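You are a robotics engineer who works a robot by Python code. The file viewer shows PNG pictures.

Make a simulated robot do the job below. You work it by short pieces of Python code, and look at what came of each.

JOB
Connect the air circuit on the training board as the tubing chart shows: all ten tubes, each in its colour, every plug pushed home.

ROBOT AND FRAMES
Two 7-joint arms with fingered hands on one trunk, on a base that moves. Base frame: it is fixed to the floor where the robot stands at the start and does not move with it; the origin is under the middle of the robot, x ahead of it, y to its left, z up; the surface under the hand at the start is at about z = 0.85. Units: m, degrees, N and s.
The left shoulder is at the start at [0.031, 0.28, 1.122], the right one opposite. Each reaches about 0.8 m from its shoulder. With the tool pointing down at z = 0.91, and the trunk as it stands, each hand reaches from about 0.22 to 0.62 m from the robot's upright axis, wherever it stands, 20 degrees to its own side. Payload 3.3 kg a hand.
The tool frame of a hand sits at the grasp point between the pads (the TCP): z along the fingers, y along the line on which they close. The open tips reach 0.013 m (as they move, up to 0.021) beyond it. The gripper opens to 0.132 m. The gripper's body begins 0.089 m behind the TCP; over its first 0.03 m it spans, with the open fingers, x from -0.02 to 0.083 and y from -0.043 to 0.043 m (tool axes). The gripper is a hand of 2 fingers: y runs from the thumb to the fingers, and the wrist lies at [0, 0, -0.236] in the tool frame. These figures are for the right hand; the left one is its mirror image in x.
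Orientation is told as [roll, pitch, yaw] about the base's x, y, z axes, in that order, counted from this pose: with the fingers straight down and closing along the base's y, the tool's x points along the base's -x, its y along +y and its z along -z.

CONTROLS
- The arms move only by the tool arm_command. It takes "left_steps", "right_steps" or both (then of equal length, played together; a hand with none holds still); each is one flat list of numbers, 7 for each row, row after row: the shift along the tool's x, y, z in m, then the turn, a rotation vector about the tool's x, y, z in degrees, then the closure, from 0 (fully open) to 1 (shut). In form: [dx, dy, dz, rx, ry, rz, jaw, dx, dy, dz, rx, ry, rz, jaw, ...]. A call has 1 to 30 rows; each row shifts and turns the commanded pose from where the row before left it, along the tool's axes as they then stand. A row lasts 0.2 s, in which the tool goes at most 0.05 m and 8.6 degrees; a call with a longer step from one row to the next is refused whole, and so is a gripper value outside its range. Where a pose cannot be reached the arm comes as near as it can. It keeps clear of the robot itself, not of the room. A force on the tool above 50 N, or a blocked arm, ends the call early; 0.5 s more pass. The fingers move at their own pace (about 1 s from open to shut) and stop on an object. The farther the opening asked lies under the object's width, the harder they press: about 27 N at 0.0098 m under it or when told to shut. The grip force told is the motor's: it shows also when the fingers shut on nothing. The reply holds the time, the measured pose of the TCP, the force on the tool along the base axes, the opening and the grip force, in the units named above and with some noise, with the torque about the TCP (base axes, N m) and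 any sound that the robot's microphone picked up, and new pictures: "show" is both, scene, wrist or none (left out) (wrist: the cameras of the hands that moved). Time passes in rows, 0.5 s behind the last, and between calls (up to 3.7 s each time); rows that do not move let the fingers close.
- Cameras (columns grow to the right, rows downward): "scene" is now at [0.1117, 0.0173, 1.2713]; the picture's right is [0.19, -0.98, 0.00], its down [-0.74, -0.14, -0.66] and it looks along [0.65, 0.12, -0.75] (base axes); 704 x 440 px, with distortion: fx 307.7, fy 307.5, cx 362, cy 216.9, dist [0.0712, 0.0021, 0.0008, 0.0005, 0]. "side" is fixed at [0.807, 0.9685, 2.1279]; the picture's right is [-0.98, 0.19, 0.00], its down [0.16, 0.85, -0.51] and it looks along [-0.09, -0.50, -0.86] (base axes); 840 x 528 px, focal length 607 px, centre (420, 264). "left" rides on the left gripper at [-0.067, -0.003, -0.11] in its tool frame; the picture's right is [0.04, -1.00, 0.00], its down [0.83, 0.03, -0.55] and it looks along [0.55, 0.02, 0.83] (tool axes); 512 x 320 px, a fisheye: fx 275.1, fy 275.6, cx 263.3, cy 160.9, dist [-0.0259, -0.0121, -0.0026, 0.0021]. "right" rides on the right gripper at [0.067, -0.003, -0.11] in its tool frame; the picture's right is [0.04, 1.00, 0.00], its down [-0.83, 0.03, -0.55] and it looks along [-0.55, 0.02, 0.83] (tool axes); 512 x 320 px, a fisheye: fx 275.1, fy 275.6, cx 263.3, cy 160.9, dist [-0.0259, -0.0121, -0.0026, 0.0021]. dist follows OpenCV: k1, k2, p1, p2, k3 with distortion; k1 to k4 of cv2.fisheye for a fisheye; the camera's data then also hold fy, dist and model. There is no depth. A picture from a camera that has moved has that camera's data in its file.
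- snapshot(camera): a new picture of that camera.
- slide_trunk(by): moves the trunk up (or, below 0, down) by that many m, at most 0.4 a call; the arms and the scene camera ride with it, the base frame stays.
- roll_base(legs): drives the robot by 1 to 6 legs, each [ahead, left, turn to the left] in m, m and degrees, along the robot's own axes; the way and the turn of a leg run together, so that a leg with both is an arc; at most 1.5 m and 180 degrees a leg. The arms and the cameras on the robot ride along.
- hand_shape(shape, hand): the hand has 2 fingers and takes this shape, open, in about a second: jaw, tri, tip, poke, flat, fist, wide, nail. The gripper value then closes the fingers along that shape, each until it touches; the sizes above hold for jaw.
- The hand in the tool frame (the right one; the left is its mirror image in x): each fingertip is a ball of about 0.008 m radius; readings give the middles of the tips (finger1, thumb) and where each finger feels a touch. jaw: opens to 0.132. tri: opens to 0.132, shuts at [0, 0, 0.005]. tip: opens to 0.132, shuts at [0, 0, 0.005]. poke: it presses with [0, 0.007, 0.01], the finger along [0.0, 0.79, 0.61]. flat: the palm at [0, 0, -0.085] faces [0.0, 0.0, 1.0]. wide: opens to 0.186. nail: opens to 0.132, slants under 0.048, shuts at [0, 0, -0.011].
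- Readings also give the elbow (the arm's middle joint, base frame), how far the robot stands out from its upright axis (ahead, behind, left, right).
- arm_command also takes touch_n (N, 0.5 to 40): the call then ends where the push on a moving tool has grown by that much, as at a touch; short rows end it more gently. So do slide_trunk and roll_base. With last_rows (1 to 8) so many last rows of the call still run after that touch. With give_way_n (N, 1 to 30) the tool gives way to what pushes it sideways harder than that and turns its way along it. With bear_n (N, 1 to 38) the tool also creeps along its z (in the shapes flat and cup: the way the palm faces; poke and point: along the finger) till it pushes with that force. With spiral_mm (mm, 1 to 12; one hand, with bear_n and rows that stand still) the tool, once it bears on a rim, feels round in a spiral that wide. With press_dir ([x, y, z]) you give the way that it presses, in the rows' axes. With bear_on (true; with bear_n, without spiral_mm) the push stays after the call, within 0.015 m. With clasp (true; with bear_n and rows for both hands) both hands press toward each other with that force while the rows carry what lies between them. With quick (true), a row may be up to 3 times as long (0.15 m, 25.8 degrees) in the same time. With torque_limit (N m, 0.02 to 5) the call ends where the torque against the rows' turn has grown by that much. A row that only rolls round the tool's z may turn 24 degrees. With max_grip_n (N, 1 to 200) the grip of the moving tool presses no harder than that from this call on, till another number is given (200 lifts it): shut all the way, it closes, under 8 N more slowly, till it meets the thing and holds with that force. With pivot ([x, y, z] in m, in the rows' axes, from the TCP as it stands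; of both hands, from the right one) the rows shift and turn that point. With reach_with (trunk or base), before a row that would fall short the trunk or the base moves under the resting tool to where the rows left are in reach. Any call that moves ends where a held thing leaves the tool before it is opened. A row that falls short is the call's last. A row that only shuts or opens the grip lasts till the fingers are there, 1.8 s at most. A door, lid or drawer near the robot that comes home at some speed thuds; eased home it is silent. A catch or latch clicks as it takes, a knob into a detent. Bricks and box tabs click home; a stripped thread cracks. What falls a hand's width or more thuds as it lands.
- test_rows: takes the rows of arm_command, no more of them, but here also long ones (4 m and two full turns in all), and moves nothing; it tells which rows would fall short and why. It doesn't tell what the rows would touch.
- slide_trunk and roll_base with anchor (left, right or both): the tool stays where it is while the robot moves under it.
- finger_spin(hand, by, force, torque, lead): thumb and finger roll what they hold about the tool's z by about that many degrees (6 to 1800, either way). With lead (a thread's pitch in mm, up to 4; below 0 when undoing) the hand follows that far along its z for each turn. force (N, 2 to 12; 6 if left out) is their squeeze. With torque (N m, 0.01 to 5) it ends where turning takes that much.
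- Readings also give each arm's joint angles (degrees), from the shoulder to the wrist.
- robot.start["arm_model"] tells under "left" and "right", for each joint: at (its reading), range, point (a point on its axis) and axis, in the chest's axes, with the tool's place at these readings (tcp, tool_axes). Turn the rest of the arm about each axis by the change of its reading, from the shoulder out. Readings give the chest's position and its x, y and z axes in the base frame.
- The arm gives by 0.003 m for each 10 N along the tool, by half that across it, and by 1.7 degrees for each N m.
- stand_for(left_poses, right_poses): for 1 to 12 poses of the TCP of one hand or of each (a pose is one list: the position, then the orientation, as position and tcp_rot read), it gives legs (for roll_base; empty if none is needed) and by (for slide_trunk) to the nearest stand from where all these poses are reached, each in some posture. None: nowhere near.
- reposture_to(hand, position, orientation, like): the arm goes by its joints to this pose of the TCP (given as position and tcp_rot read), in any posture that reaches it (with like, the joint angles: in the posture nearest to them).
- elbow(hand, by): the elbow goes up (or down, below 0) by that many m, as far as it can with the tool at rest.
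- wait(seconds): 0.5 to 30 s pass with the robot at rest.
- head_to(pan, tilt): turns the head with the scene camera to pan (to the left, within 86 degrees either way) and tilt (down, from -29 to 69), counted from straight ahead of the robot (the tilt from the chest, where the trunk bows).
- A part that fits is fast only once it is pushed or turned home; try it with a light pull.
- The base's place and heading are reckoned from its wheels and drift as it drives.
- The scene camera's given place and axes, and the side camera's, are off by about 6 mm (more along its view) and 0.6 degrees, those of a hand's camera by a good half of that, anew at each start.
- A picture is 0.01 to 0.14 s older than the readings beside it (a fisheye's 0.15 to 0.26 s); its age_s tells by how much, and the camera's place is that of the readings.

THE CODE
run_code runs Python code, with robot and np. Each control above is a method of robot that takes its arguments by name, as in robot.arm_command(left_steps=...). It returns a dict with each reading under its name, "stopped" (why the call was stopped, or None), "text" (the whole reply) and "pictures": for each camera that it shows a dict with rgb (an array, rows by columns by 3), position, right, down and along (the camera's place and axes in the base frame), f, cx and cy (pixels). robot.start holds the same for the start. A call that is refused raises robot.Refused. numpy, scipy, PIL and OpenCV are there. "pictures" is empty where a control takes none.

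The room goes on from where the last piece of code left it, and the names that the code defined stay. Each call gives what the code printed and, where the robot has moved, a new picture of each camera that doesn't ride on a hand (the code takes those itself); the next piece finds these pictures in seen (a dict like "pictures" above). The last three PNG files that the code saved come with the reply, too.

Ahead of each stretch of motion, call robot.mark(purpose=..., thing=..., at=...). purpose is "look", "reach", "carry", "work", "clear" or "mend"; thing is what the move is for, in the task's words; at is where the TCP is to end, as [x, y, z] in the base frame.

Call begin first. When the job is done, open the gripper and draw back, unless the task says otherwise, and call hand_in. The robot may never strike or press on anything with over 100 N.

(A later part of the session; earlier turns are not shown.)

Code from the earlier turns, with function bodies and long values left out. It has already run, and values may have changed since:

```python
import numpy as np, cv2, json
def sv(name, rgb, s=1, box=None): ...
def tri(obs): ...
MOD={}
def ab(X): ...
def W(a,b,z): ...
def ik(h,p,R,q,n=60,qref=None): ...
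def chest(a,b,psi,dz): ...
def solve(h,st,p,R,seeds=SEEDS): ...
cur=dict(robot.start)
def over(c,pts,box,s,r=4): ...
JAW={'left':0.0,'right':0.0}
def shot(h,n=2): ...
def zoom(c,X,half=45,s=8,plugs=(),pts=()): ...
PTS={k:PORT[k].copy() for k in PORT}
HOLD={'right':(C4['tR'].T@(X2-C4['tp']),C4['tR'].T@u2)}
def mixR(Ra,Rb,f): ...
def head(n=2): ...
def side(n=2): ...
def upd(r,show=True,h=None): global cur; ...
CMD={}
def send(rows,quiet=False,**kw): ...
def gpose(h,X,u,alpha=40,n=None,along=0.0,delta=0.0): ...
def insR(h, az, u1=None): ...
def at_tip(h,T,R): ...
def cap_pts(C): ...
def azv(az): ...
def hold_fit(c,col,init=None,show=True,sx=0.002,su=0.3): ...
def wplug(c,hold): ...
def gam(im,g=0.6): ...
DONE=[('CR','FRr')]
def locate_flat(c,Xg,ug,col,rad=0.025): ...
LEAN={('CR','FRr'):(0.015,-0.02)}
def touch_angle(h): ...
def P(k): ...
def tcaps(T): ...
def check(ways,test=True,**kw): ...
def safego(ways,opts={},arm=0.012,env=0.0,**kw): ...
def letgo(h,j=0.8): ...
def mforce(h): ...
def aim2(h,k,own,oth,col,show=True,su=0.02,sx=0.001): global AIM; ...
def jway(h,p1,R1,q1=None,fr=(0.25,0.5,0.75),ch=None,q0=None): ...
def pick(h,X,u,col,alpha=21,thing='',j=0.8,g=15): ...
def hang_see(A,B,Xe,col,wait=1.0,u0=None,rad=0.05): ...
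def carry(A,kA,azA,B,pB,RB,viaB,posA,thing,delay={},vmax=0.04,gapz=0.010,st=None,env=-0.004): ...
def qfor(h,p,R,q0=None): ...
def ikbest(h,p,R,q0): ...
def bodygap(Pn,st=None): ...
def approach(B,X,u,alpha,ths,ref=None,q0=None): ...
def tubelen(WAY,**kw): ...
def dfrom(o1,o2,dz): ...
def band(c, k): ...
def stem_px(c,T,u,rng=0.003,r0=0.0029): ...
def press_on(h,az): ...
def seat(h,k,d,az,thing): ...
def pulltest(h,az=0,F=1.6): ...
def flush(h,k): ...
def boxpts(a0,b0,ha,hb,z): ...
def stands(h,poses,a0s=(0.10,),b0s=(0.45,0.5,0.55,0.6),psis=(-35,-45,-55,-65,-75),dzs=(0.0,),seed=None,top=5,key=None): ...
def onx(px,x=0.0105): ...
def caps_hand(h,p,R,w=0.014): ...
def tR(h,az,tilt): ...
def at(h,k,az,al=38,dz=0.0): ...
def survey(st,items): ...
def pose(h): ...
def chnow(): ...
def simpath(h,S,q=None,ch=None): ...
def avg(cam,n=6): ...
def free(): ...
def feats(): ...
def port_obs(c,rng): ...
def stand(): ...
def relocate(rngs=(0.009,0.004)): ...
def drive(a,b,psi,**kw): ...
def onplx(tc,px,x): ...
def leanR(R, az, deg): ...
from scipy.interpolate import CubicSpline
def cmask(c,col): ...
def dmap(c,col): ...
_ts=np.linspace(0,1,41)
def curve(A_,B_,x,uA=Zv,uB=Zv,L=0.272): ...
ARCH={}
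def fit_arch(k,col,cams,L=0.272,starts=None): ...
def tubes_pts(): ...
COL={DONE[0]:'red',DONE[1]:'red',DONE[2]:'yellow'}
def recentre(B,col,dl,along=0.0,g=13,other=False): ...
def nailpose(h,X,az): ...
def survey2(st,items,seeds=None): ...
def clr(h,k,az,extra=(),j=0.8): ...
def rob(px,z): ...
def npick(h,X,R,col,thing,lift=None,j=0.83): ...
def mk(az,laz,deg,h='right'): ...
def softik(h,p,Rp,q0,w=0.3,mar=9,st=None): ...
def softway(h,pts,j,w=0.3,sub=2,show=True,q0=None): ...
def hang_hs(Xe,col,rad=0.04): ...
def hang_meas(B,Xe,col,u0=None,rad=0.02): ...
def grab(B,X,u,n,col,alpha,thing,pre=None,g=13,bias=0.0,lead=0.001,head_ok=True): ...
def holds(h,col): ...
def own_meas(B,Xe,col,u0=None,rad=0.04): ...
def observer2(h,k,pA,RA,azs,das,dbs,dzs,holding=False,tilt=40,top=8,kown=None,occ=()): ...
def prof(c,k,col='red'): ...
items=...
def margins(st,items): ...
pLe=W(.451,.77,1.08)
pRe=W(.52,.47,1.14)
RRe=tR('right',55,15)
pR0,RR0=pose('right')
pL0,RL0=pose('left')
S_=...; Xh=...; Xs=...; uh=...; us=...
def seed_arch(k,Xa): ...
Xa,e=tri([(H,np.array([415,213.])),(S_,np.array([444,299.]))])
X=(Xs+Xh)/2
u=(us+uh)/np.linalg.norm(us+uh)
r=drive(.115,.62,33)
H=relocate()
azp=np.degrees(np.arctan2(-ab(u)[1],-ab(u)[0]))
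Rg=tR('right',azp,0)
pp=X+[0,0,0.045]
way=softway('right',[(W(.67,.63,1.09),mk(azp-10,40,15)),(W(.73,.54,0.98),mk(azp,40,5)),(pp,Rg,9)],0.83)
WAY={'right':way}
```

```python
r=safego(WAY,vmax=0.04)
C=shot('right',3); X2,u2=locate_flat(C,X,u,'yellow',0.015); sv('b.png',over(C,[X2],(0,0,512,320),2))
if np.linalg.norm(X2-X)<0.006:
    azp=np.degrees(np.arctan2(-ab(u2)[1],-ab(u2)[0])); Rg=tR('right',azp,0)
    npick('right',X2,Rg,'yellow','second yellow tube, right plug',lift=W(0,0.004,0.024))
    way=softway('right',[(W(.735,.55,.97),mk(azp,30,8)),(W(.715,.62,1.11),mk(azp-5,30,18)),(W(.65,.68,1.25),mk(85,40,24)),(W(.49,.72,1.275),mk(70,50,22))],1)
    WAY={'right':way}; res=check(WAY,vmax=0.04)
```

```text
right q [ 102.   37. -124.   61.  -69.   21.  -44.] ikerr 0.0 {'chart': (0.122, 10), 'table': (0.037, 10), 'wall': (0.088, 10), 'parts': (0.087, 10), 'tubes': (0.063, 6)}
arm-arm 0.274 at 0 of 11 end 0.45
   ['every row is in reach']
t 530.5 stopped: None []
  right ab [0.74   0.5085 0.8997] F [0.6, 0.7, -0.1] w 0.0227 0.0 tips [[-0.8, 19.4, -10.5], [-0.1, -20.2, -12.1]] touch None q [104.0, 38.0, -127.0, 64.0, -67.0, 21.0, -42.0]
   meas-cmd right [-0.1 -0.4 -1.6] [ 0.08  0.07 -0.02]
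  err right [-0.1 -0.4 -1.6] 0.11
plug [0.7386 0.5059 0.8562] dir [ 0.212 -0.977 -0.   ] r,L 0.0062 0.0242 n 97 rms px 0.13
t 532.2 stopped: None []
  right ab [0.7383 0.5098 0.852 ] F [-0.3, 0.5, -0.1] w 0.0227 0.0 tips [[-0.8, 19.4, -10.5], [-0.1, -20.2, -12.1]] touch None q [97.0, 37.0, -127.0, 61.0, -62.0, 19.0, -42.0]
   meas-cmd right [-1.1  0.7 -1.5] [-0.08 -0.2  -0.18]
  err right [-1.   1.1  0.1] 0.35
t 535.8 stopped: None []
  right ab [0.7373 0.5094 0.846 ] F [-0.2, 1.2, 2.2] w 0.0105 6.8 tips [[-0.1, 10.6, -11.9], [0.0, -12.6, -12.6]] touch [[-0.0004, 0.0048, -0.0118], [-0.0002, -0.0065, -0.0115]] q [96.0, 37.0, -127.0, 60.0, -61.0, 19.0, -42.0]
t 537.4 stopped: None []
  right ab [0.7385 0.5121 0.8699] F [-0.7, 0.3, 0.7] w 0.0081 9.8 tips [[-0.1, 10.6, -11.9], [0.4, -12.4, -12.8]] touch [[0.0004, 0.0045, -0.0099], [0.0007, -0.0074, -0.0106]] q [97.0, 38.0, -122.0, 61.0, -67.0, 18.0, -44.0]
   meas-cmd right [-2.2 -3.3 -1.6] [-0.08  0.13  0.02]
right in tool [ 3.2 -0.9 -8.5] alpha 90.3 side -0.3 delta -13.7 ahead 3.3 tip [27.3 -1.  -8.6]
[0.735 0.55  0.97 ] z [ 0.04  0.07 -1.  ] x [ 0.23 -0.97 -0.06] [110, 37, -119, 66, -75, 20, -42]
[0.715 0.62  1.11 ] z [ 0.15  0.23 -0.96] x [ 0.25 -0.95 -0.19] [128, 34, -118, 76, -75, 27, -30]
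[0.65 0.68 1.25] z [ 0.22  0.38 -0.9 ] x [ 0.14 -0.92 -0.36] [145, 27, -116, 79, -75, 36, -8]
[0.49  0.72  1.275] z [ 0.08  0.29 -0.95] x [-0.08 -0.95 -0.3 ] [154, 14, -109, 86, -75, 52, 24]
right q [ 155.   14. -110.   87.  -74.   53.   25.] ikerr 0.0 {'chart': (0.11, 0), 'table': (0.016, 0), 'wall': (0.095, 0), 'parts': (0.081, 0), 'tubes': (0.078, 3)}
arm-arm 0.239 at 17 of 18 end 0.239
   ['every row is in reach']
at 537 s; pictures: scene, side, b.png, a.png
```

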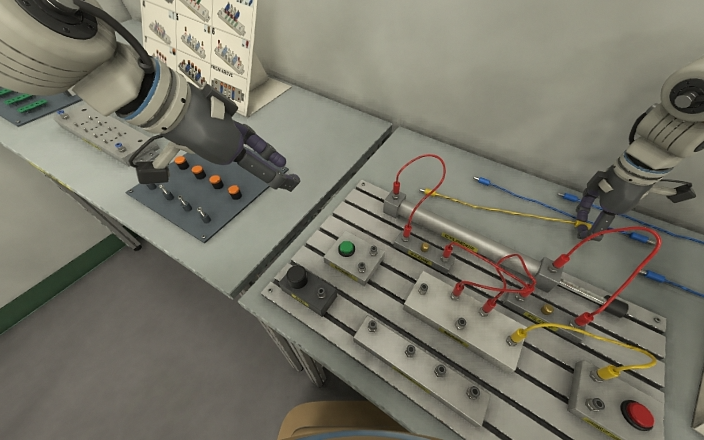

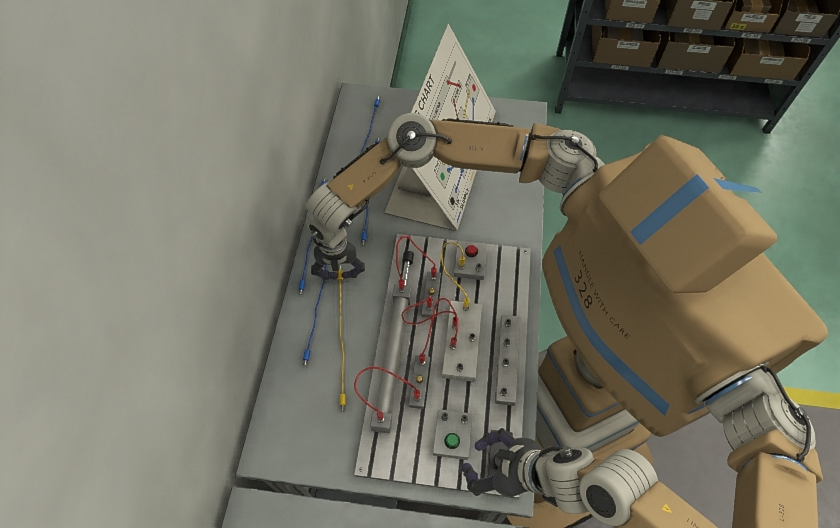

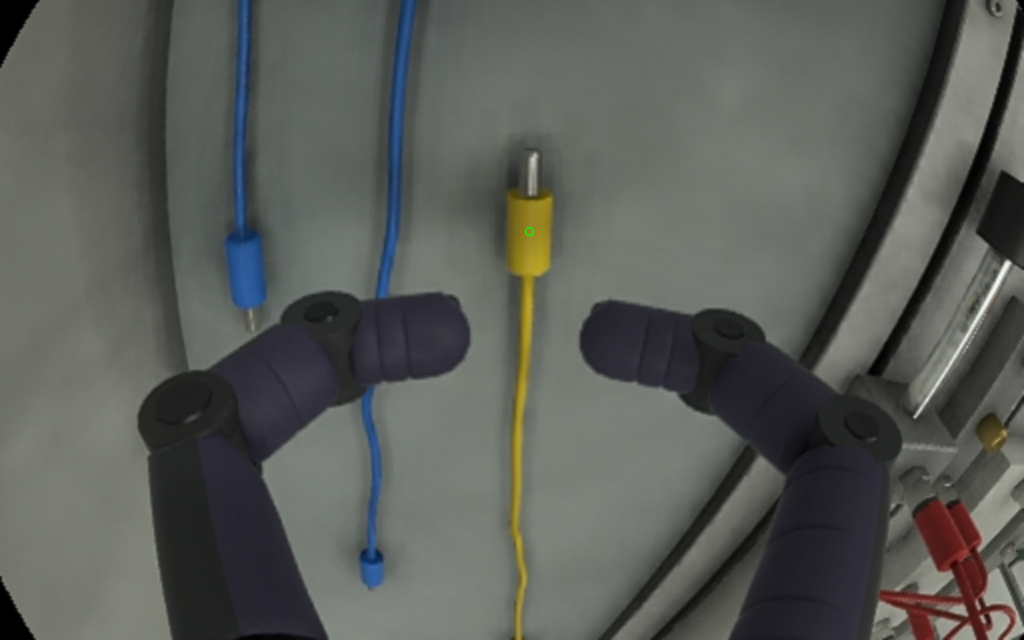

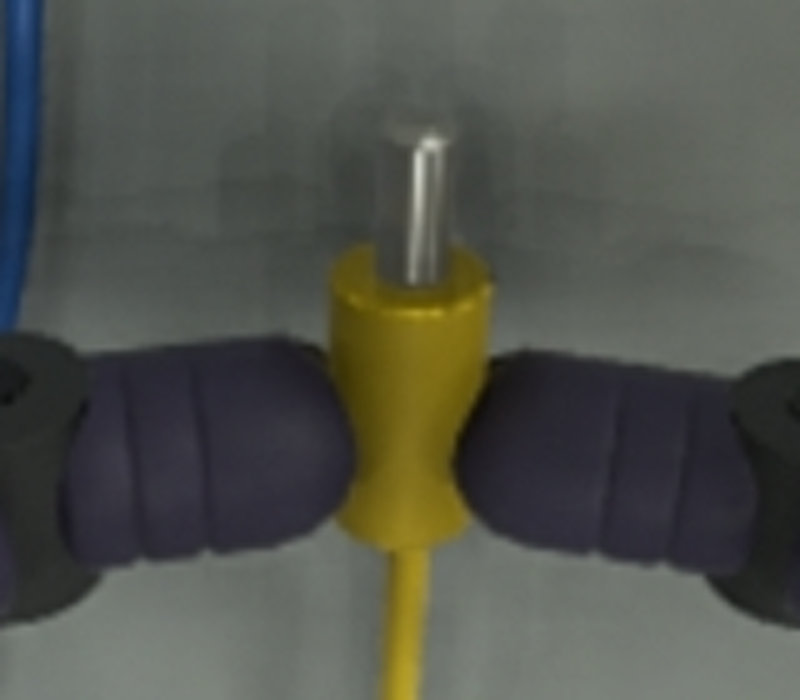

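```python
way=softway('right',[(W(.737,.54,.97),mk(azp,30,8)),(W(.72,.58,1.12),mk(azp-5,30,18)),(W(.68,.61,1.255),mk(88,40,24)),(W(.57,.65,1.29),mk(78,45,24)),(W(.475,.70,1.28),mk(70,50,22))],1)
WAY={'right':way}; q=np.array([154,14,-109,86,-75,52,24.])
for st in[(.08,.63,22,.1),(.04,.65,14,.1)]:
    c,Rc=chest(*st); q,e,er=ik('right',Rc.T@(way[-1][0]-c),Rc.T@way[-1][1],q); print(st,q.round(),round(e,4),round(er,1))
robot.mark(purpose='carry',thing='second yellow tube',at=list(way[-1][0]))
items=[('RSf50','right',at('right','Sf',50)),('LVL-40','left',at('left','VL',-45)),('Ltop','left',(W(.43,.83,1.235),tR('left',-45,14))),('Rlow','right',(W(.47,.775,1.02),tR('right',55,52))),('Lobs','left',(W(.46,.88,1.0),tR('left',-40,40))),('Robs','right',(W(.44,.635,.99),tR('right',40,40))),('Rtop','right',way[-1][:2])]
for st in[(.04,.65,14,.1),(.03,.62,12,.1),(.04,.62,16,.1)]: margins(st,items)
r=safego(WAY,vmax=0.04)
```

```text
[0.737 0.54  0.97 ] z [ 0.04  0.07 -1.  ] x [ 0.23 -0.97 -0.06] [110, 38, -120, 67, -75, 20, -43]
[0.72 0.58 1.12] z [ 0.15  0.23 -0.96] x [ 0.24 -0.95 -0.19] [133, 39, -123, 79, -75, 29, -32]
[0.68  0.61  1.255] z [ 0.26  0.37 -0.89] x [ 0.15 -0.93 -0.34] [152, 35, -124, 82, -75, 37, -17]
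[0.57 0.65 1.29] z [ 0.17  0.34 -0.93] x [ 0.01 -0.94 -0.34] [160, 26, -120, 89, -75, 50, 6]
[0.475 0.7   1.28 ] z [ 0.11  0.23 -0.97] x [-0.15 -0.96 -0.25] [160, 13, -112, 90, -75, 56, 30]
(0.08, 0.63, 22, 0.1) [ 159.    2. -121.   73.  -69.   64.   16.] 0.0001 0.0
(0.04, 0.65, 14, 0.1) [ 156.   -8. -134.   58.  -55.   75.   11.] 0.0001 0.0
(0.04, 0.65, 14, 0.1) RSf50 24/0.41/0.14 | LVL-40 32/0.37/0.14 | Ltop 17/0.46/0.21 | Rlow 27/0.33/0.11 | Lobs 31/0.35/0.19 | Robs 4/0.25/0.05 | Rtop 12/0.49/0.23
(0.03, 0.62, 12, 0.1) RSf50 17/0.45/0.15 | LVL-40 33/0.37/0.15 | Ltop 15/0.46/0.22 | Rlow 32/0.37/0.13 | Lobs 31/0.35/0.21 | Robs 13/0.28/0.08 | Rtop 5/0.53/0.24
(0.04, 0.62, 16, 0.1) RSf50 20/0.42/0.15 | LVL-40 33/0.37/0.15 | Ltop 17/0.46/0.22 | Rlow 28/0.35/0.12 | Lobs 32/0.36/0.21 | Robs 6/0.26/0.06 | Rtop 10/0.50/0.23
right q [ 160.   13. -111.   89.  -75.   56.   30.] ikerr 0.0 {'chart': (0.11, 0), 'table': (0.017, 0), 'wall': (0.095, 0), 'parts': (0.082, 0), 'tubes': (0.078, 3)}
arm-arm 0.249 at 17 of 18 end 0.249
   ['every row is in reach']
t 541.5 stopped: None []
  right ab [0.4735 0.7042 1.2836] F [-0.4, 0.4, -0.6] w 0.008 10.1 tips [[0.1, 9.8, -11.9], [0.4, -12.4, -12.8]] touch [[0.0002, 0.0044, -0.0091], [0.0002, -0.0067, -0.0101]] q [161.0, 13.0, -112.0, 89.0, -74.0, 58.0, 30.0]
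   meas-cmd right [-2.1 -1.7 -0.5] [0.1  0.3  0.16]
  err right [-0.6  1.   1.2] 0.31
at 542 s; pictures: scene, side
```

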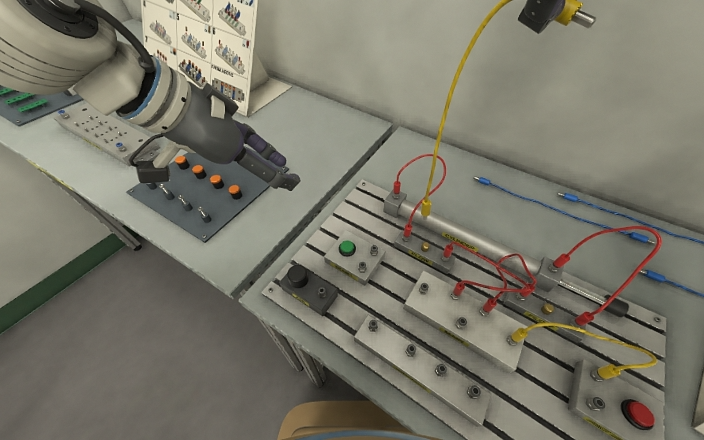

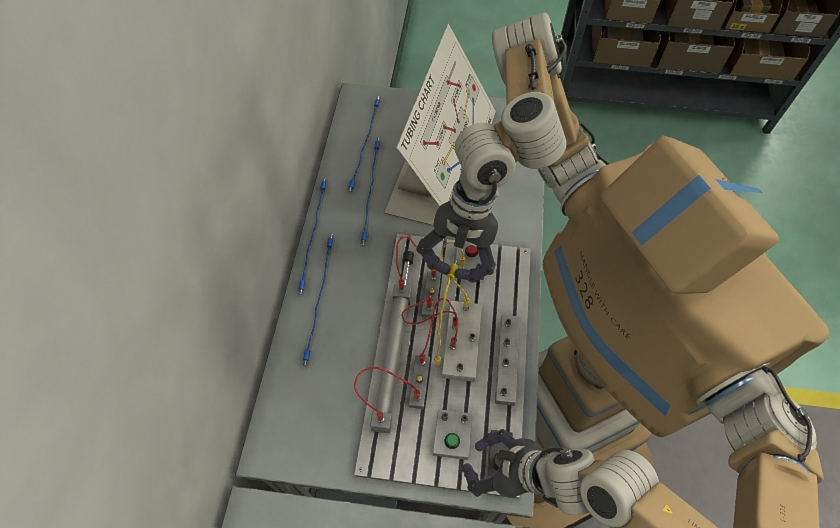

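```python
robot.mark(purpose='carry',thing='second yellow tube (base back to the board)',at=list(pose('right')[0]))
r=drive(.037,.637,14,anchor='right'); H=relocate(); t1,CA=holds('right','yellow')
Xe=W(.485,.77,1.03); X0=hang_hs(Xe,'yellow',0.03); CB=shot('left'); sv('b.png',np.hstack([over(CB,[X0],(0,0,512,320),2),over(H,[X0],(200,40,520,360),2)]))
```

```text
leg [ -0.062   0.048 -18.583]
t 547.1 stopped: None []
  left ab [0.4117 0.843  1.0804] F [-0.2, 0.4, 0.0] w 0.0247 0.1 tips [[-0.4, 20.6, 4.6], [0.0, -21.5, 4.8]] touch None q [123.0, 39.0, -106.0, 121.0, -49.0, 6.0, 32.0]
  right ab [0.4755 0.7035 1.2848] F [0.1, 0.5, 0.2] w 0.0079 9.9 tips [[0.1, 9.8, -11.9], [0.4, -12.4, -12.8]] touch [[0.0001, 0.005, -0.0095], [0.0001, -0.0067, -0.0087]] q [151.0, -13.0, -138.0, 50.0, -56.0, 79.0, 9.0]
n 9 shift mm [ 0.2 -0.1] deg 0.11 res [0.8 0.9 1.9 1.1 0.8 1.1 1.1 0.7 0.5]
n 9 shift mm [0. 0.] deg 0.0 res [0.8 0.9 1.8 1.1 0.8 1.  1.1 0.6 0.5]
stand [ 0.036  0.638 13.798]
right in tool [ 2.9 -1.1 -7.5] alpha 94.4 side 0.1 delta -12.4 ahead 3.9 tip [27.  -1.1 -9.4]
n-offset 3.2 mm, tips 22.2 apart 9.9
[0.4857 0.7643 1.0323] [array([-0.2,  0.1]), array([-0.1, -0.2])]
at 547 s; pictures: scene, side, b.png
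```

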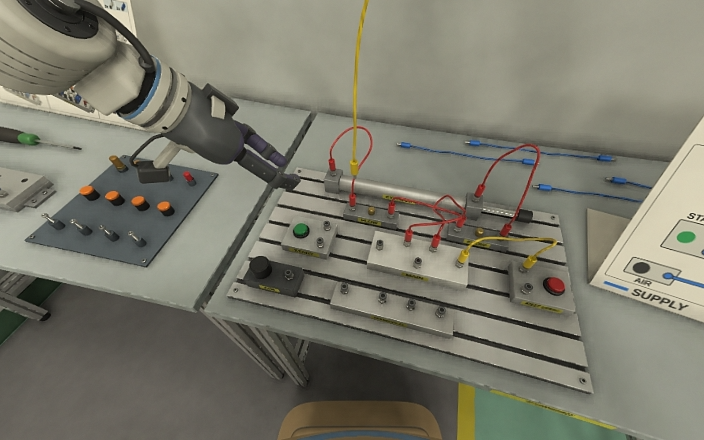

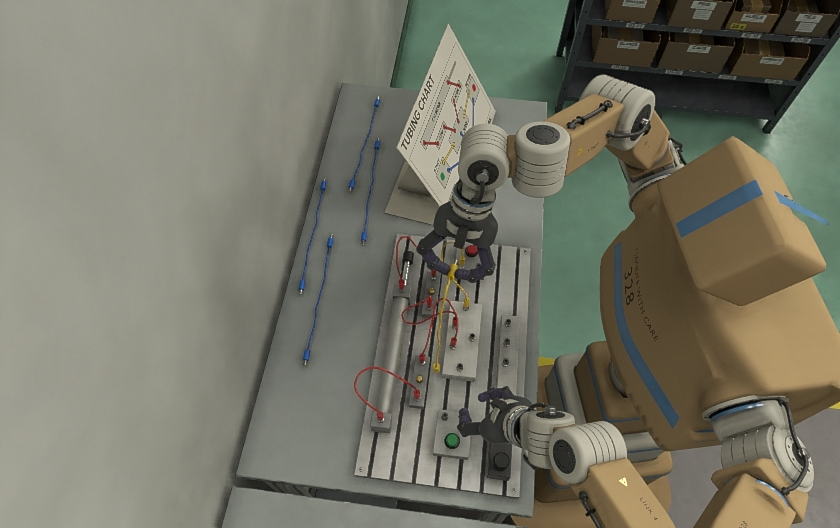

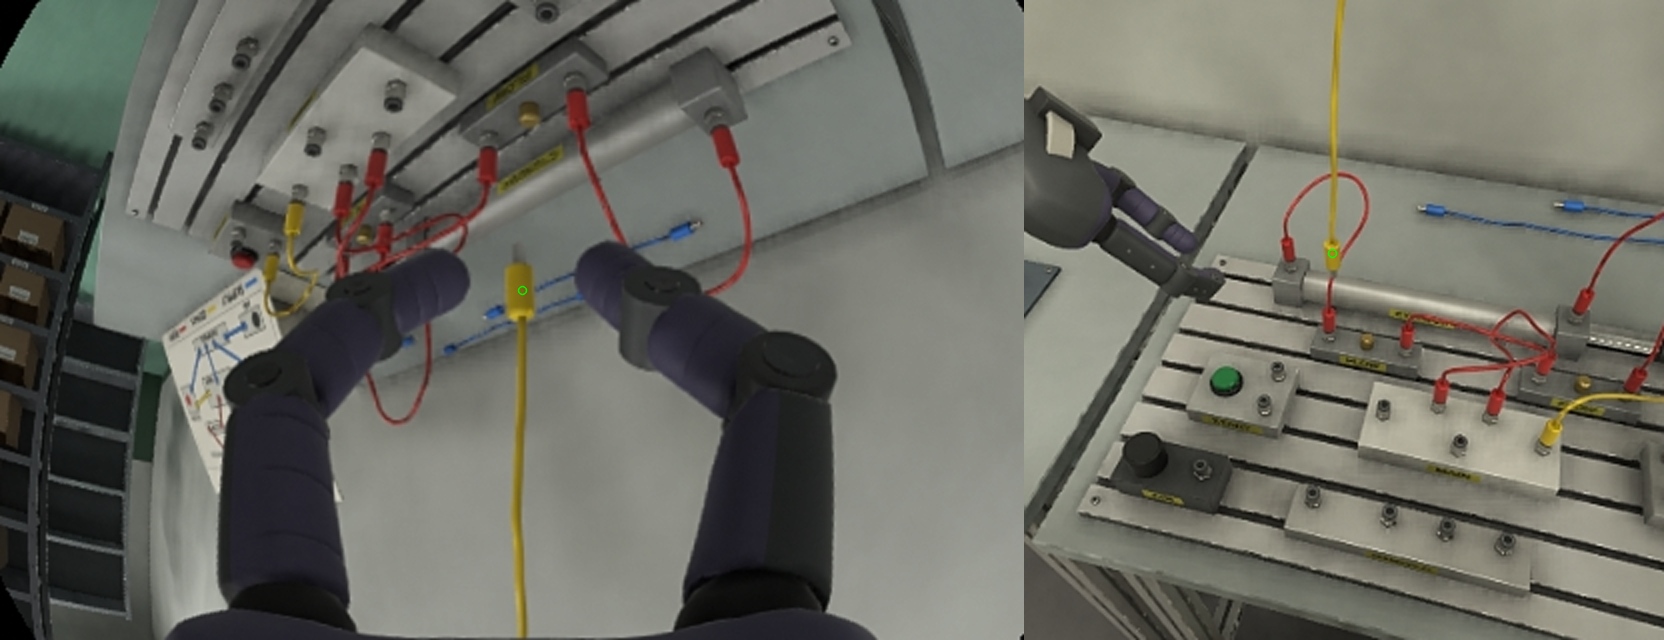

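```python
X1,u1,Xt,ut=hang_meas('left',X0,'yellow')
ug=(ut*2+u1)/3; ug/=np.linalg.norm(ug); n=azv(-45); n=n-(n@ug)*ug; n/=np.linalg.norm(n); pg,Rg2=gpose('left',Xt,ug,35,n=n)
if ug[2]<-0.9:
    ok=grab('left',Xt,ug,n,'yellow',35,'second yellow tube, free plug',pre=[(pg-0.03*n+[0,0,0.008],Rg2,0.8)],bias=0.0015,lead=0.0,head_ok=False); print(ok)
```

```text
own [0.4819 0.7669 1.035 ] [ 0.0984 -0.1274 -0.987 ] head [0.4836 0.7636 1.0332] [ 0.0809 -0.0239 -0.9964] planes [ 0.0166 -0.045  -0.9988] angle between planes 63.0
tri [0.4845 0.7639 1.0328] [array([-0.3, -0.4]), array([-0. , -0.3])]
t 548.8 stopped: None []
  left ab [0.486  0.7646 1.0355] F [-0.2, -0.2, 0.6] w 0.0247 0.1 tips [[-0.4, 20.6, 4.6], [0.0, -21.5, 4.8]] touch None q [109.0, 22.0, -106.0, 103.0, -41.0, -1.0, 26.0]
   meas-cmd left [ 1.8 -1.3 -2.3] [0.19 0.1  0.13]
  err left [ 1.8 -1.3 -2.3] 0.25
left in tool [-1.8 -1.   1.5] alpha 36.1 side -0.0 delta -3.6 ahead -1.9 tip [-16.  -1.  21.]
delta by head -2.0 [array([-0.3, -0.4]), array([-0. , -0.1])]
shift [-1.7  0.  -1.2]
t 551.6 stopped: None []
  left ab [0.4842 0.7673 1.0365] F [-0.4, 0.4, -0.2] w 0.0077 12.9 tips [[0.3, 13.6, 4.9], [0.4, -10.3, 4.8]] touch [[-0.0005, 0.0079, 0.0048], [-0.0005, -0.0046, 0.0037]] q [109.0, 23.0, -106.0, 103.0, -41.0, -1.0, 26.0]
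   meas-cmd left [ 1.8 -1.2 -0.1] [0.11 0.03 0.13]
left in tool [0.3 0.8 3.5] alpha 37.0 side -1.6 delta -0.8 ahead -1.6 tip [-14.2   0.1  22.8]
n-offset -1.0 mm, tips 23.9 apart
True
at 552 s; pictures: scene, side, a.png, b.png
```

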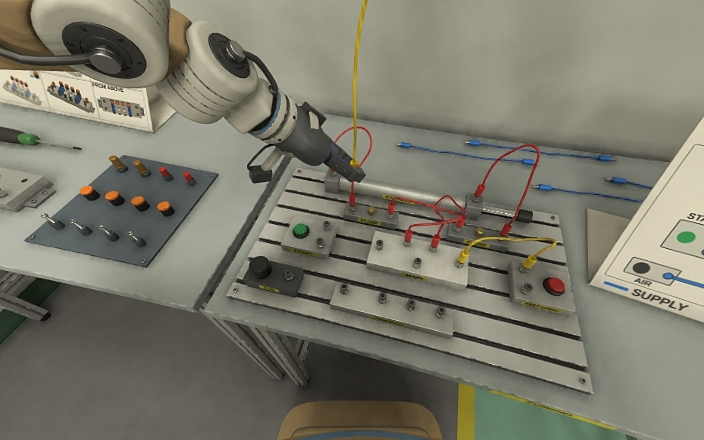

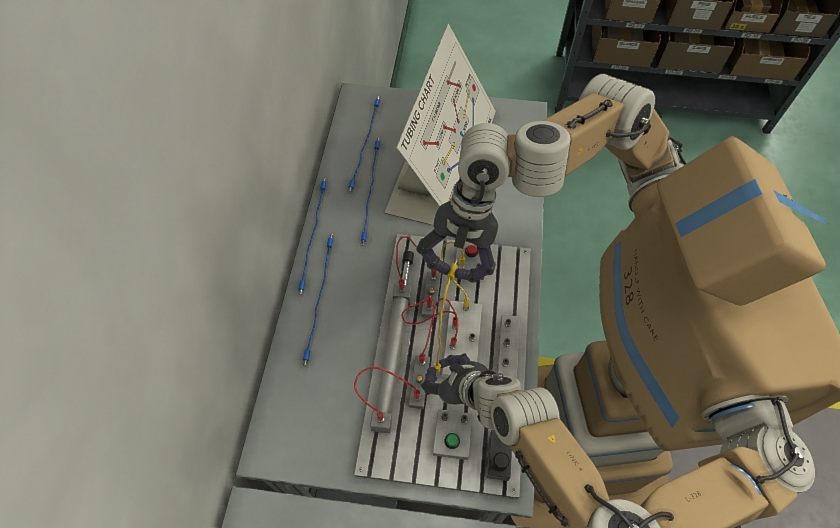

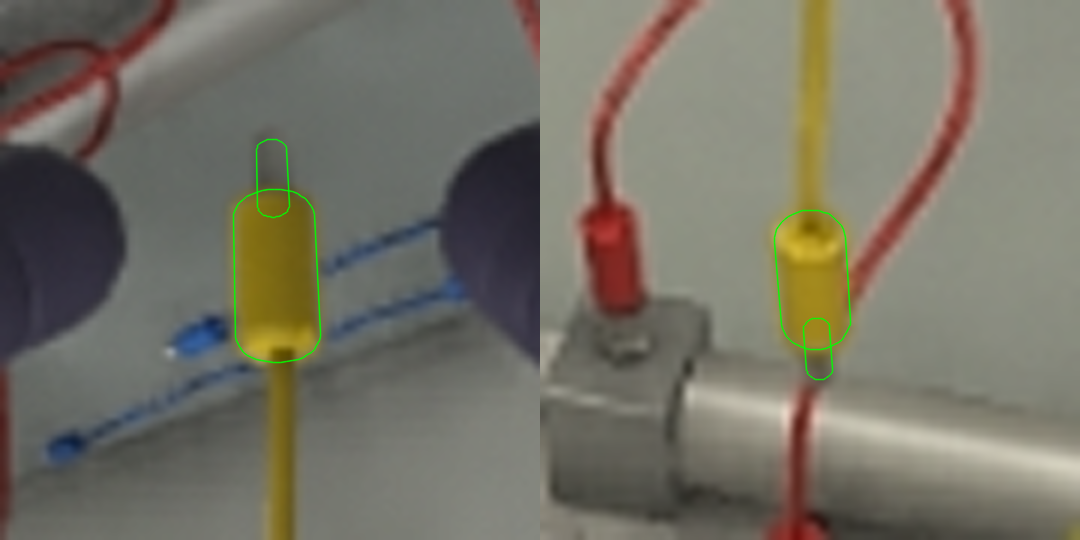

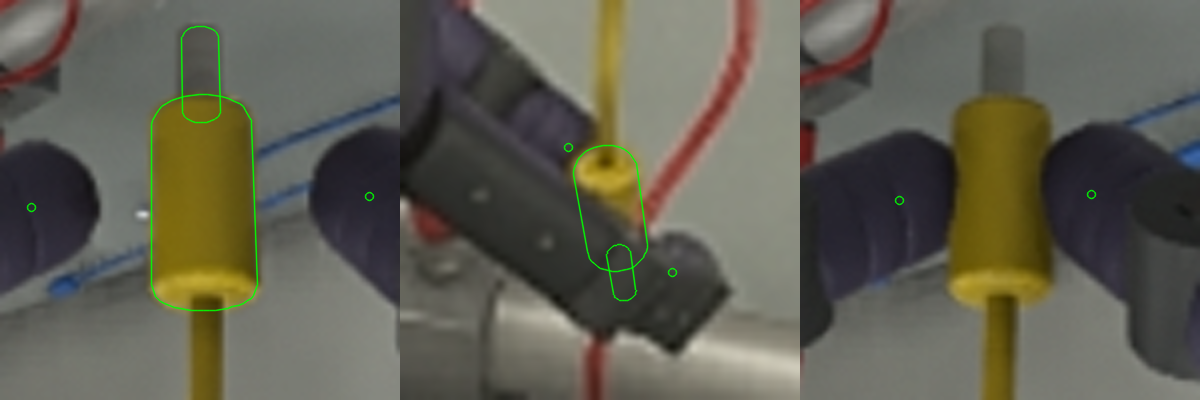

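```python
pR0,RR0=pose('right'); pL0,RL0=pose('left')
RLt=tR('left',-52,12); RRb=tR('right',55,52); pRb=W(.462,.775,1.016)
WAY={'left':[(W(.455,.86,1.10),mixR(RL0,RLt,.4),1),(W(.435,.87,1.19),mixR(RL0,RLt,.8),1),(W(.43,.84,1.235),RLt,1)],
     'right':[(W(.475,.67,1.20),mixR(RR0,RRb,.4),1),(W(.465,.705,1.09),mixR(RR0,RRb,.8),1),(pRb,RRb,1)]}
tubelen(WAY,vmax=0.035)
robot.mark(purpose='carry',thing='second yellow tube (hang the first plug for a lengthwise grip)',at=list(pRb))
r=safego(WAY,vmax=0.035)
def unnail(h,col,thing):
    Xe=wplug(shot(h),HOLD[h])[0]; robot.mark(purpose='reach',thing=thing,at=list(pose(h)[0]))
    upd(robot.hand_shape(shape='jaw',hand=h),False); JAW[h]=0.0; CMD.clear()
    send({h:np.array([[0,0,0,0,0,0,0.55]]*3)},quiet=True); return Xe
if r:
    t1,CA=holds('right','yellow'); t2,_=holds('left','yellow'); sv('b.png',np.hstack([t1,t2]))
    if cur['left_finger_force']>10: Xe=unnail('right','yellow','second yellow tube, first plug (lengthwise grip)')
```

```text
tube span now 0.226 max 0.226
left q [ 146.   -0. -127.   63.  -70.   66.   -3.] ikerr 0.0 {'chart': (0.447, 0), 'table': (0.176, 0), 'wall': (0.381, 0), 'parts': (0.132, 0), 'tubes': (0.076, 0)}
right q [  97.   14. -100.  114.  -47.  -40.   46.] ikerr 0.0 {'chart': (0.214, 10), 'table': (0.153, 10), 'wall': (0.362, 0), 'parts': (0.107, 10), 'tubes': (0.071, 10)}
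arm-arm 0.136 at 0 of 11 end 0.149
   ['every row is in reach']
t 554.9 stopped: None []
  left ab [0.4307 0.8424 1.2341] F [-0.4, 0.7, -0.5] w 0.0078 13.1 tips [[0.3, 13.6, 4.9], [0.4, -10.3, 4.8]] touch [[0.0, 0.0082, 0.0051], [0.0, -0.0055, 0.0047]] q [146.0, 1.0, -124.0, 64.0, -73.0, 64.0, -3.0]
  right ab [0.4625 0.7724 1.0177] F [-0.6, 0.0, 0.1] w 0.0074 9.9 tips [[0.1, 9.8, -11.9], [0.3, -11.9, -12.3]] touch [[-0.0007, 0.004, -0.009], [0.0001, -0.0072, -0.0086]] q [106.0, 13.0, -110.0, 116.0, -40.0, -39.0, 52.0]
   meas-cmd left [ 1.2 -1.  -1.4] [-0.06 -0.15 -0.12]
   meas-cmd right [ 0.3 -4.9  1.5] [-0.16 -0.1  -0.02]
  err left [-0.5  0.8 -1.5] 0.35
  err right [ 0.3 -4.9  1.5] 0.19
right in tool [ 2.5 -1.2 -5.9] alpha 89.1 side -0.5 delta -11.1 ahead 2.4 tip [26.6 -1.4 -5.5]
n-offset 3.3 mm, tips 21.7 apart 9.9
left in tool [0.4 0.9 3.9] alpha 43.7 side -1.7 delta -0.6 ahead -1.3 tip [-16.2   0.2  21.3]
n-offset -0.2 mm, tips 23.9 apart 13.1
at 559 s; pictures: scene, side, b.png
```

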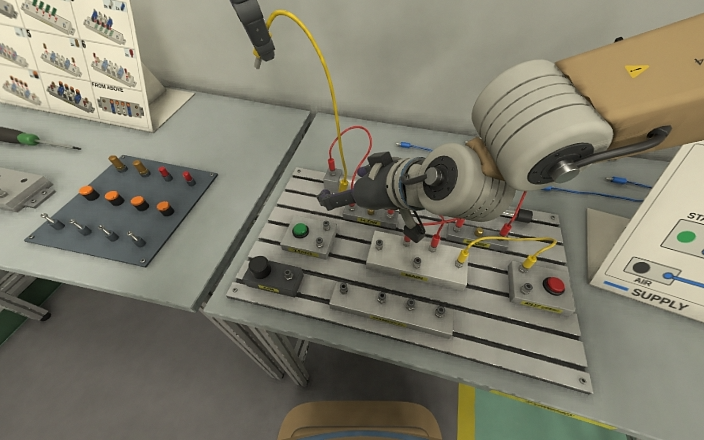

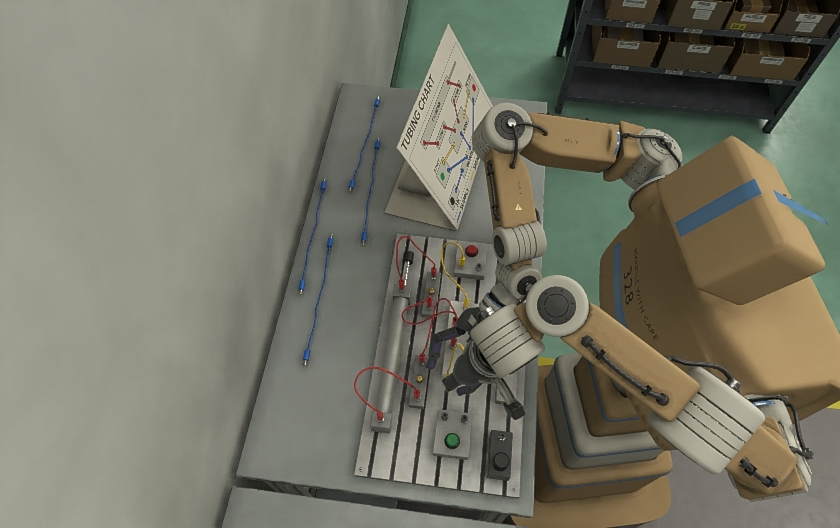

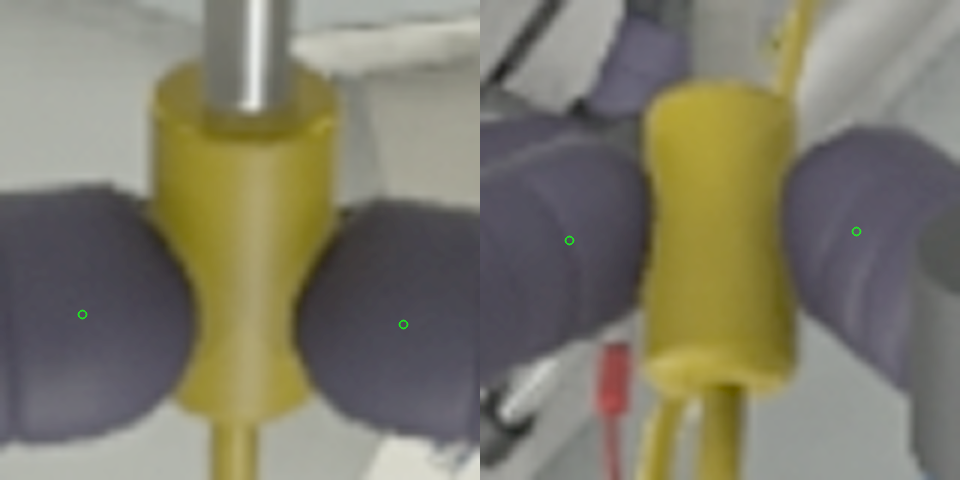

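```python
X1,u1=own_meas('right',Xe,'yellow'); t2,_=holds('left','yellow')
```

```text
own [0.4588 0.7728 1.0112] [-0.1343  0.1527 -0.9791]
left in tool [-0.7  1.   1.7] alpha 53.2 side -1.0 delta -3.2 ahead -1.6 tip [-20.    0.6  16.1]
n-offset -0.1 mm, tips 23.9 apart 13.0
at 559 s; pictures: a.png
```

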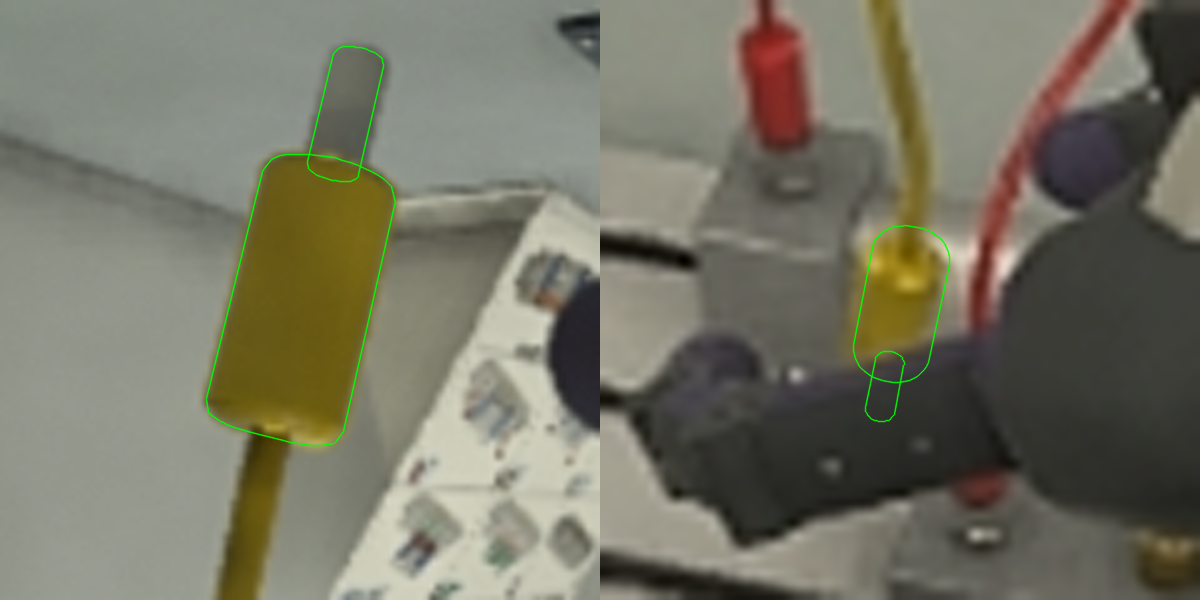

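```python
def regrab(h,X1,u1,az,col,thing,bias=0.0003,alpha=38):
    n=azv(az); n=n-(n@u1)*u1; n/=np.linalg.norm(n); pg,Rg2=gpose(h,X1,u1,alpha,n=n); p0,R0=pose(h)
    return grab(h,X1,u1,n,col,alpha,thing,pre=[((p0+pg)/2,mixR(R0,Rg2,.5),0.65)],bias=bias,lead=0.0,head_ok=False)
ok=regrab('right',X1,u1,55,'yellow','second yellow tube, first plug',bias=0.0012); print(ok)
HOLD['left']=(np.array([0.0004,0.0009,0.0039]),np.array([-np.sin(np.radians(45)),0,np.cos(np.radians(45))]))
C=shot('left',3); hL=hold_fit(C,'yellow',su=0.05,sx=0.002); H=head(3); Xw,uw=wplug(C,hL[:2])
sv('a.png',np.hstack([gam(zoom(hL[2],hL[0],45,6,[hL[:2]],C['tips'])),zoom(H,Xw,30,9,[(Xw,uw)])]))
```

```text
t 560.5 stopped: None []
  right ab [0.4597 0.7753 1.0144] F [-0.7, 1.0, -0.7] w 0.0285 5.6 tips [[0.1, 19.3, 3.1], [-0.5, -20.7, 4.1]] touch None q [106.0, 15.0, -105.0, 107.0, -42.0, -16.0, 54.0]
   meas-cmd right [-0.   4.7  0.2] [ 0.37 -0.07 -0.26]
  err right [-0.   4.7  0.2] 0.46
right in tool [ 2.9 -1.8  3.8] alpha 40.8 side -0.1 delta -3.0 ahead 0.8 tip [18.6 -1.8 22.1]
delta by head 6.7 [array([-0.8,  1. ]), array([-0.2,  0.3])]
shift [ 1.4 -0.  -1.2]
t 563.3 stopped: None []
  right ab [0.4565 0.7745 1.0157] F [-0.1, -0.6, 0.4] w 0.0093 13.5 tips [[0.4, 11.8, 5.1], [-0.2, -11.7, 4.0]] touch [[0.0013, 0.0058, 0.0041], [0.0008, -0.0056, 0.004]] q [106.0, 15.0, -105.0, 108.0, -42.0, -17.0, 54.0]
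   meas-cmd right [-1.3  4.3 -1.1] [ 0.29 -0.01 -0.27]
right in tool [2.2 0.4 4.1] alpha 40.5 side -0.3 delta -2.4 ahead 0.6 tip [17.8  0.2 22.4]
n-offset -1.0 mm, tips 23.5 apart
True
left in tool [0.4 0.1 4. ] alpha 43.4 side -1.1 delta -0.5 ahead -1.2 tip [-16.1  -0.3  21.5]
at 563 s; pictures: scene, side, b.png, a.png
```

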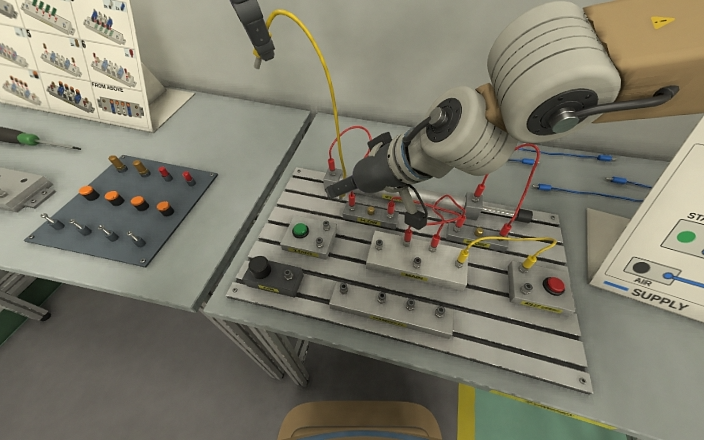

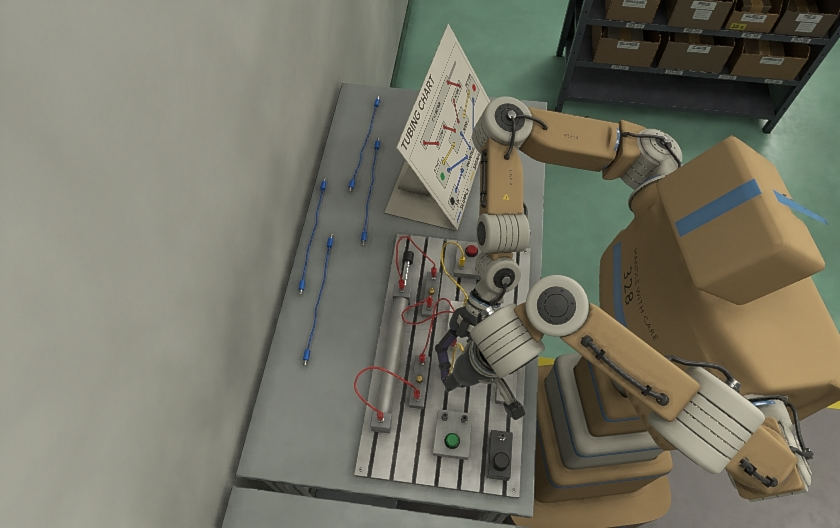

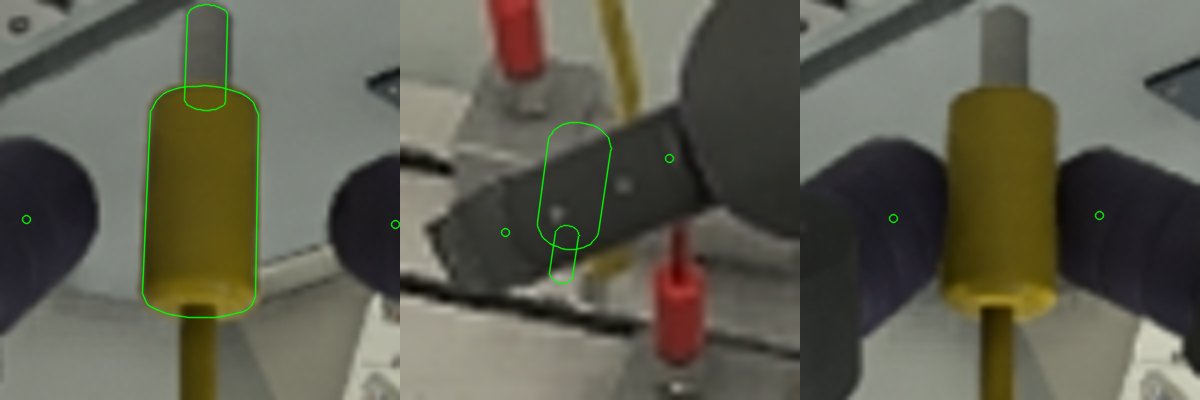

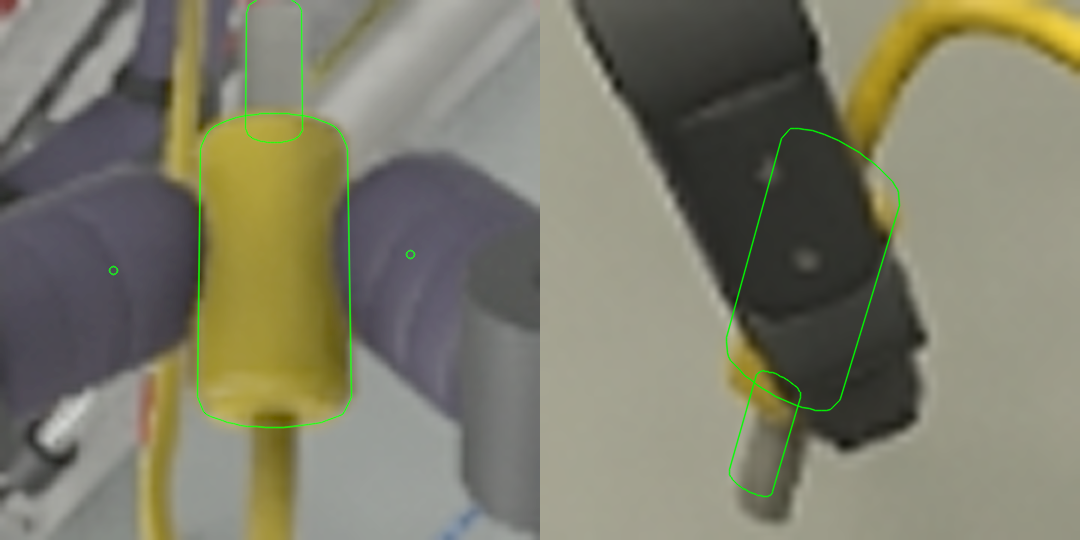

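```python
HOLD['left']=hL[:2]; HOLD['right']=(HOLD['right'][0]+np.array([-0.0007,0,0.0006]),HOLD['right'][1])
azA=50; RA=insR('right',azA); pA=at_tip('right',P('Sf')+[0,0,0.01],RA); ch=chnow(); print(ikbest('right',pA,RA,np.array(cur['right_joint angles'])))
OB=observer2('left','Sf',pA,RA,[-30,-45],[-0.04,-0.02,0,0.02],[0.06,0.08,0.1],[0.04,0.055,0.07],holding=True)
```

```text
(np.float64(17.88066316957979), np.float64(22.847934355728793), array([ 84.9105,  -0.1521, -93.6404,  91.3367, -58.769 , -37.7934,  44.8708]))
0 (-30, 0.02, 0.08, 0.04) [0.039, 0.101, 0.069] {'clear': 0.025, 'dist': 0.186, 'az': -59.0, 'el': -26.0, 'off': 30.0} sep 109 m 35
1 (-45, 0.02, 0.06, 0.04) [0.028, 0.087, 0.068] {'clear': 0.018, 'dist': 0.182, 'az': -66.0, 'el': -26.0, 'off': 24.0} sep 116 m 39
2 (-30, 0, 0.08, 0.04) [0.034, 0.111, 0.069] {'clear': 0.018, 'dist': 0.196, 'az': -53.0, 'el': -24.0, 'off': 25.0} sep 103 m 30
3 (-30, 0.02, 0.06, 0.055) [0.032, 0.087, 0.068] {'clear': 0.032, 'dist': 0.179, 'az': -55.0, 'el': -32.0, 'off': 30.0} sep 105 m 33
4 (-30, 0, 0.08, 0.055) [0.041, 0.114, 0.069] {'clear': 0.025, 'dist': 0.203, 'az': -53.0, 'el': -28.0, 'off': 27.0} sep 103 m 29
5 (-30, -0.02, 0.08, 0.04) [0.033, 0.123, 0.069] {'clear': 0.011, 'dist': 0.208, 'az': -48.0, 'el': -23.0, 'off': 20.0} sep 98 m 24
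6 (-30, 0.02, 0.08, 0.055) [0.046, 0.104, 0.069] {'clear': 0.032, 'dist': 0.193, 'az': -59.0, 'el': -30.0, 'off': 32.0} sep 109 m 34
7 (-30, 0.02, 0.1, 0.04) [0.056, 0.112, 0.069] {'clear': 0.025, 'dist': 0.202, 'az': -62.0, 'el': -24.0, 'off': 32.0} sep 112 m 36
at 563 s; pictures: none, as the robot has not moved
```

```python
RB=insR('left',-35); pB=P('Sf')+W(-0.015,0.08,0.047+0.022); pL0,RL0=pose('left'); pR0,RR0=pose('right')
WAY={'left':[(W(.43,.895,1.11),mixR(RL0,RB,.6),1),(pB,RB,1)],'right':[(pA+W(0,-0.008,0.035),mixR(RR0,RA,.8),1),(pA,RA,1)]}
tubelen(WAY,vmax=0.04); robot.mark(purpose='carry',thing='second yellow tube to START, far port',at=list(pA))
r=safego(WAY,vmax=0.04,env=-0.002)
if r:
    own=shot('right'); oth=shot('left',3); d=aim2('right','Sf',own,oth,'yellow',su=0.05); print(touch_angle('left'),touch_angle('right'))
```

```text
tube span now 0.218 max 0.218
left q [  91.   51. -100.  117.  -38.  -15.   11.] ikerr 0.0 {'chart': (0.556, 9), 'table': (0.104, 9), 'wall': (0.417, 0), 'parts': (0.058, 9), 'tubes': (0.123, 9)}
right q [  90.   -1. -100.   92.  -55.  -34.   49.] ikerr 0.0 {'chart': (0.235, 1), 'table': (0.074, 9), 'wall': (0.395, 0), 'parts': (0.025, 9), 'tubes': (0.04, 9)}
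arm-arm 0.04 at 9 of 10 end 0.04
   ['every row is in reach']
t 566.4 stopped: None []
  left ab [0.4448 0.8935 0.9695] F [0.0, -0.4, 0.1] w 0.0066 13.3 tips [[0.4, 12.1, 5.0], [-0.1, -11.1, 5.0]] touch [[-0.0001, 0.0075, 0.0051], [-0.0009, -0.0058, 0.0055]] q [101.0, 48.0, -114.0, 118.0, -31.0, -14.0, 15.0]
  right ab [0.4591 0.8142 0.9368] F [-0.2, 0.3, -1.2] w 0.0094 12.8 tips [[0.0, 11.3, 4.3], [-0.1, -10.5, 3.7]] touch [[0.0005, 0.0056, 0.0041], [0.0008, -0.0058, 0.0033]] q [99.0, -4.0, -112.0, 94.0, -46.0, -29.0, 58.0]
   meas-cmd left [ 0.6 -2.6  0.1] [ 0.2   0.04 -0.18]
   meas-cmd right [ 1.2  4.8 -3.4] [ 0.28  0.19 -0.16]
  err left [ 0.6 -2.6  0.1] 0.27
  err right [ 2.4  0.2 -2.5] 0.23
right in tool [2.6 0.4 3.7] alpha 41.0 side 0.2 delta -2.9 ahead 0.6 tip [18.4  0.5 21.9]
right across by sleeve -0.8 by stem -0.7 scores 0.67 0.90 tilt seen 0.7 mm per pic px 0.054
   by height [-0.8 -2.3 -6. ]
left across by sleeve 1.7 by stem 1.3 scores 0.59 0.71 tilt seen -4.8 mm per pic px 0.066
offset (a,b,z) mm [ 1.4  0.6 -8.3] port [0.4604 0.8139 0.8979] tilt [-0.017 -0.001 -1.   ]
n-offset -0.3 mm, tips 23.2 apart n-offset -0.7 mm, tips 21.8 apart
at 567 s; pictures: scene, side, a.png
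```

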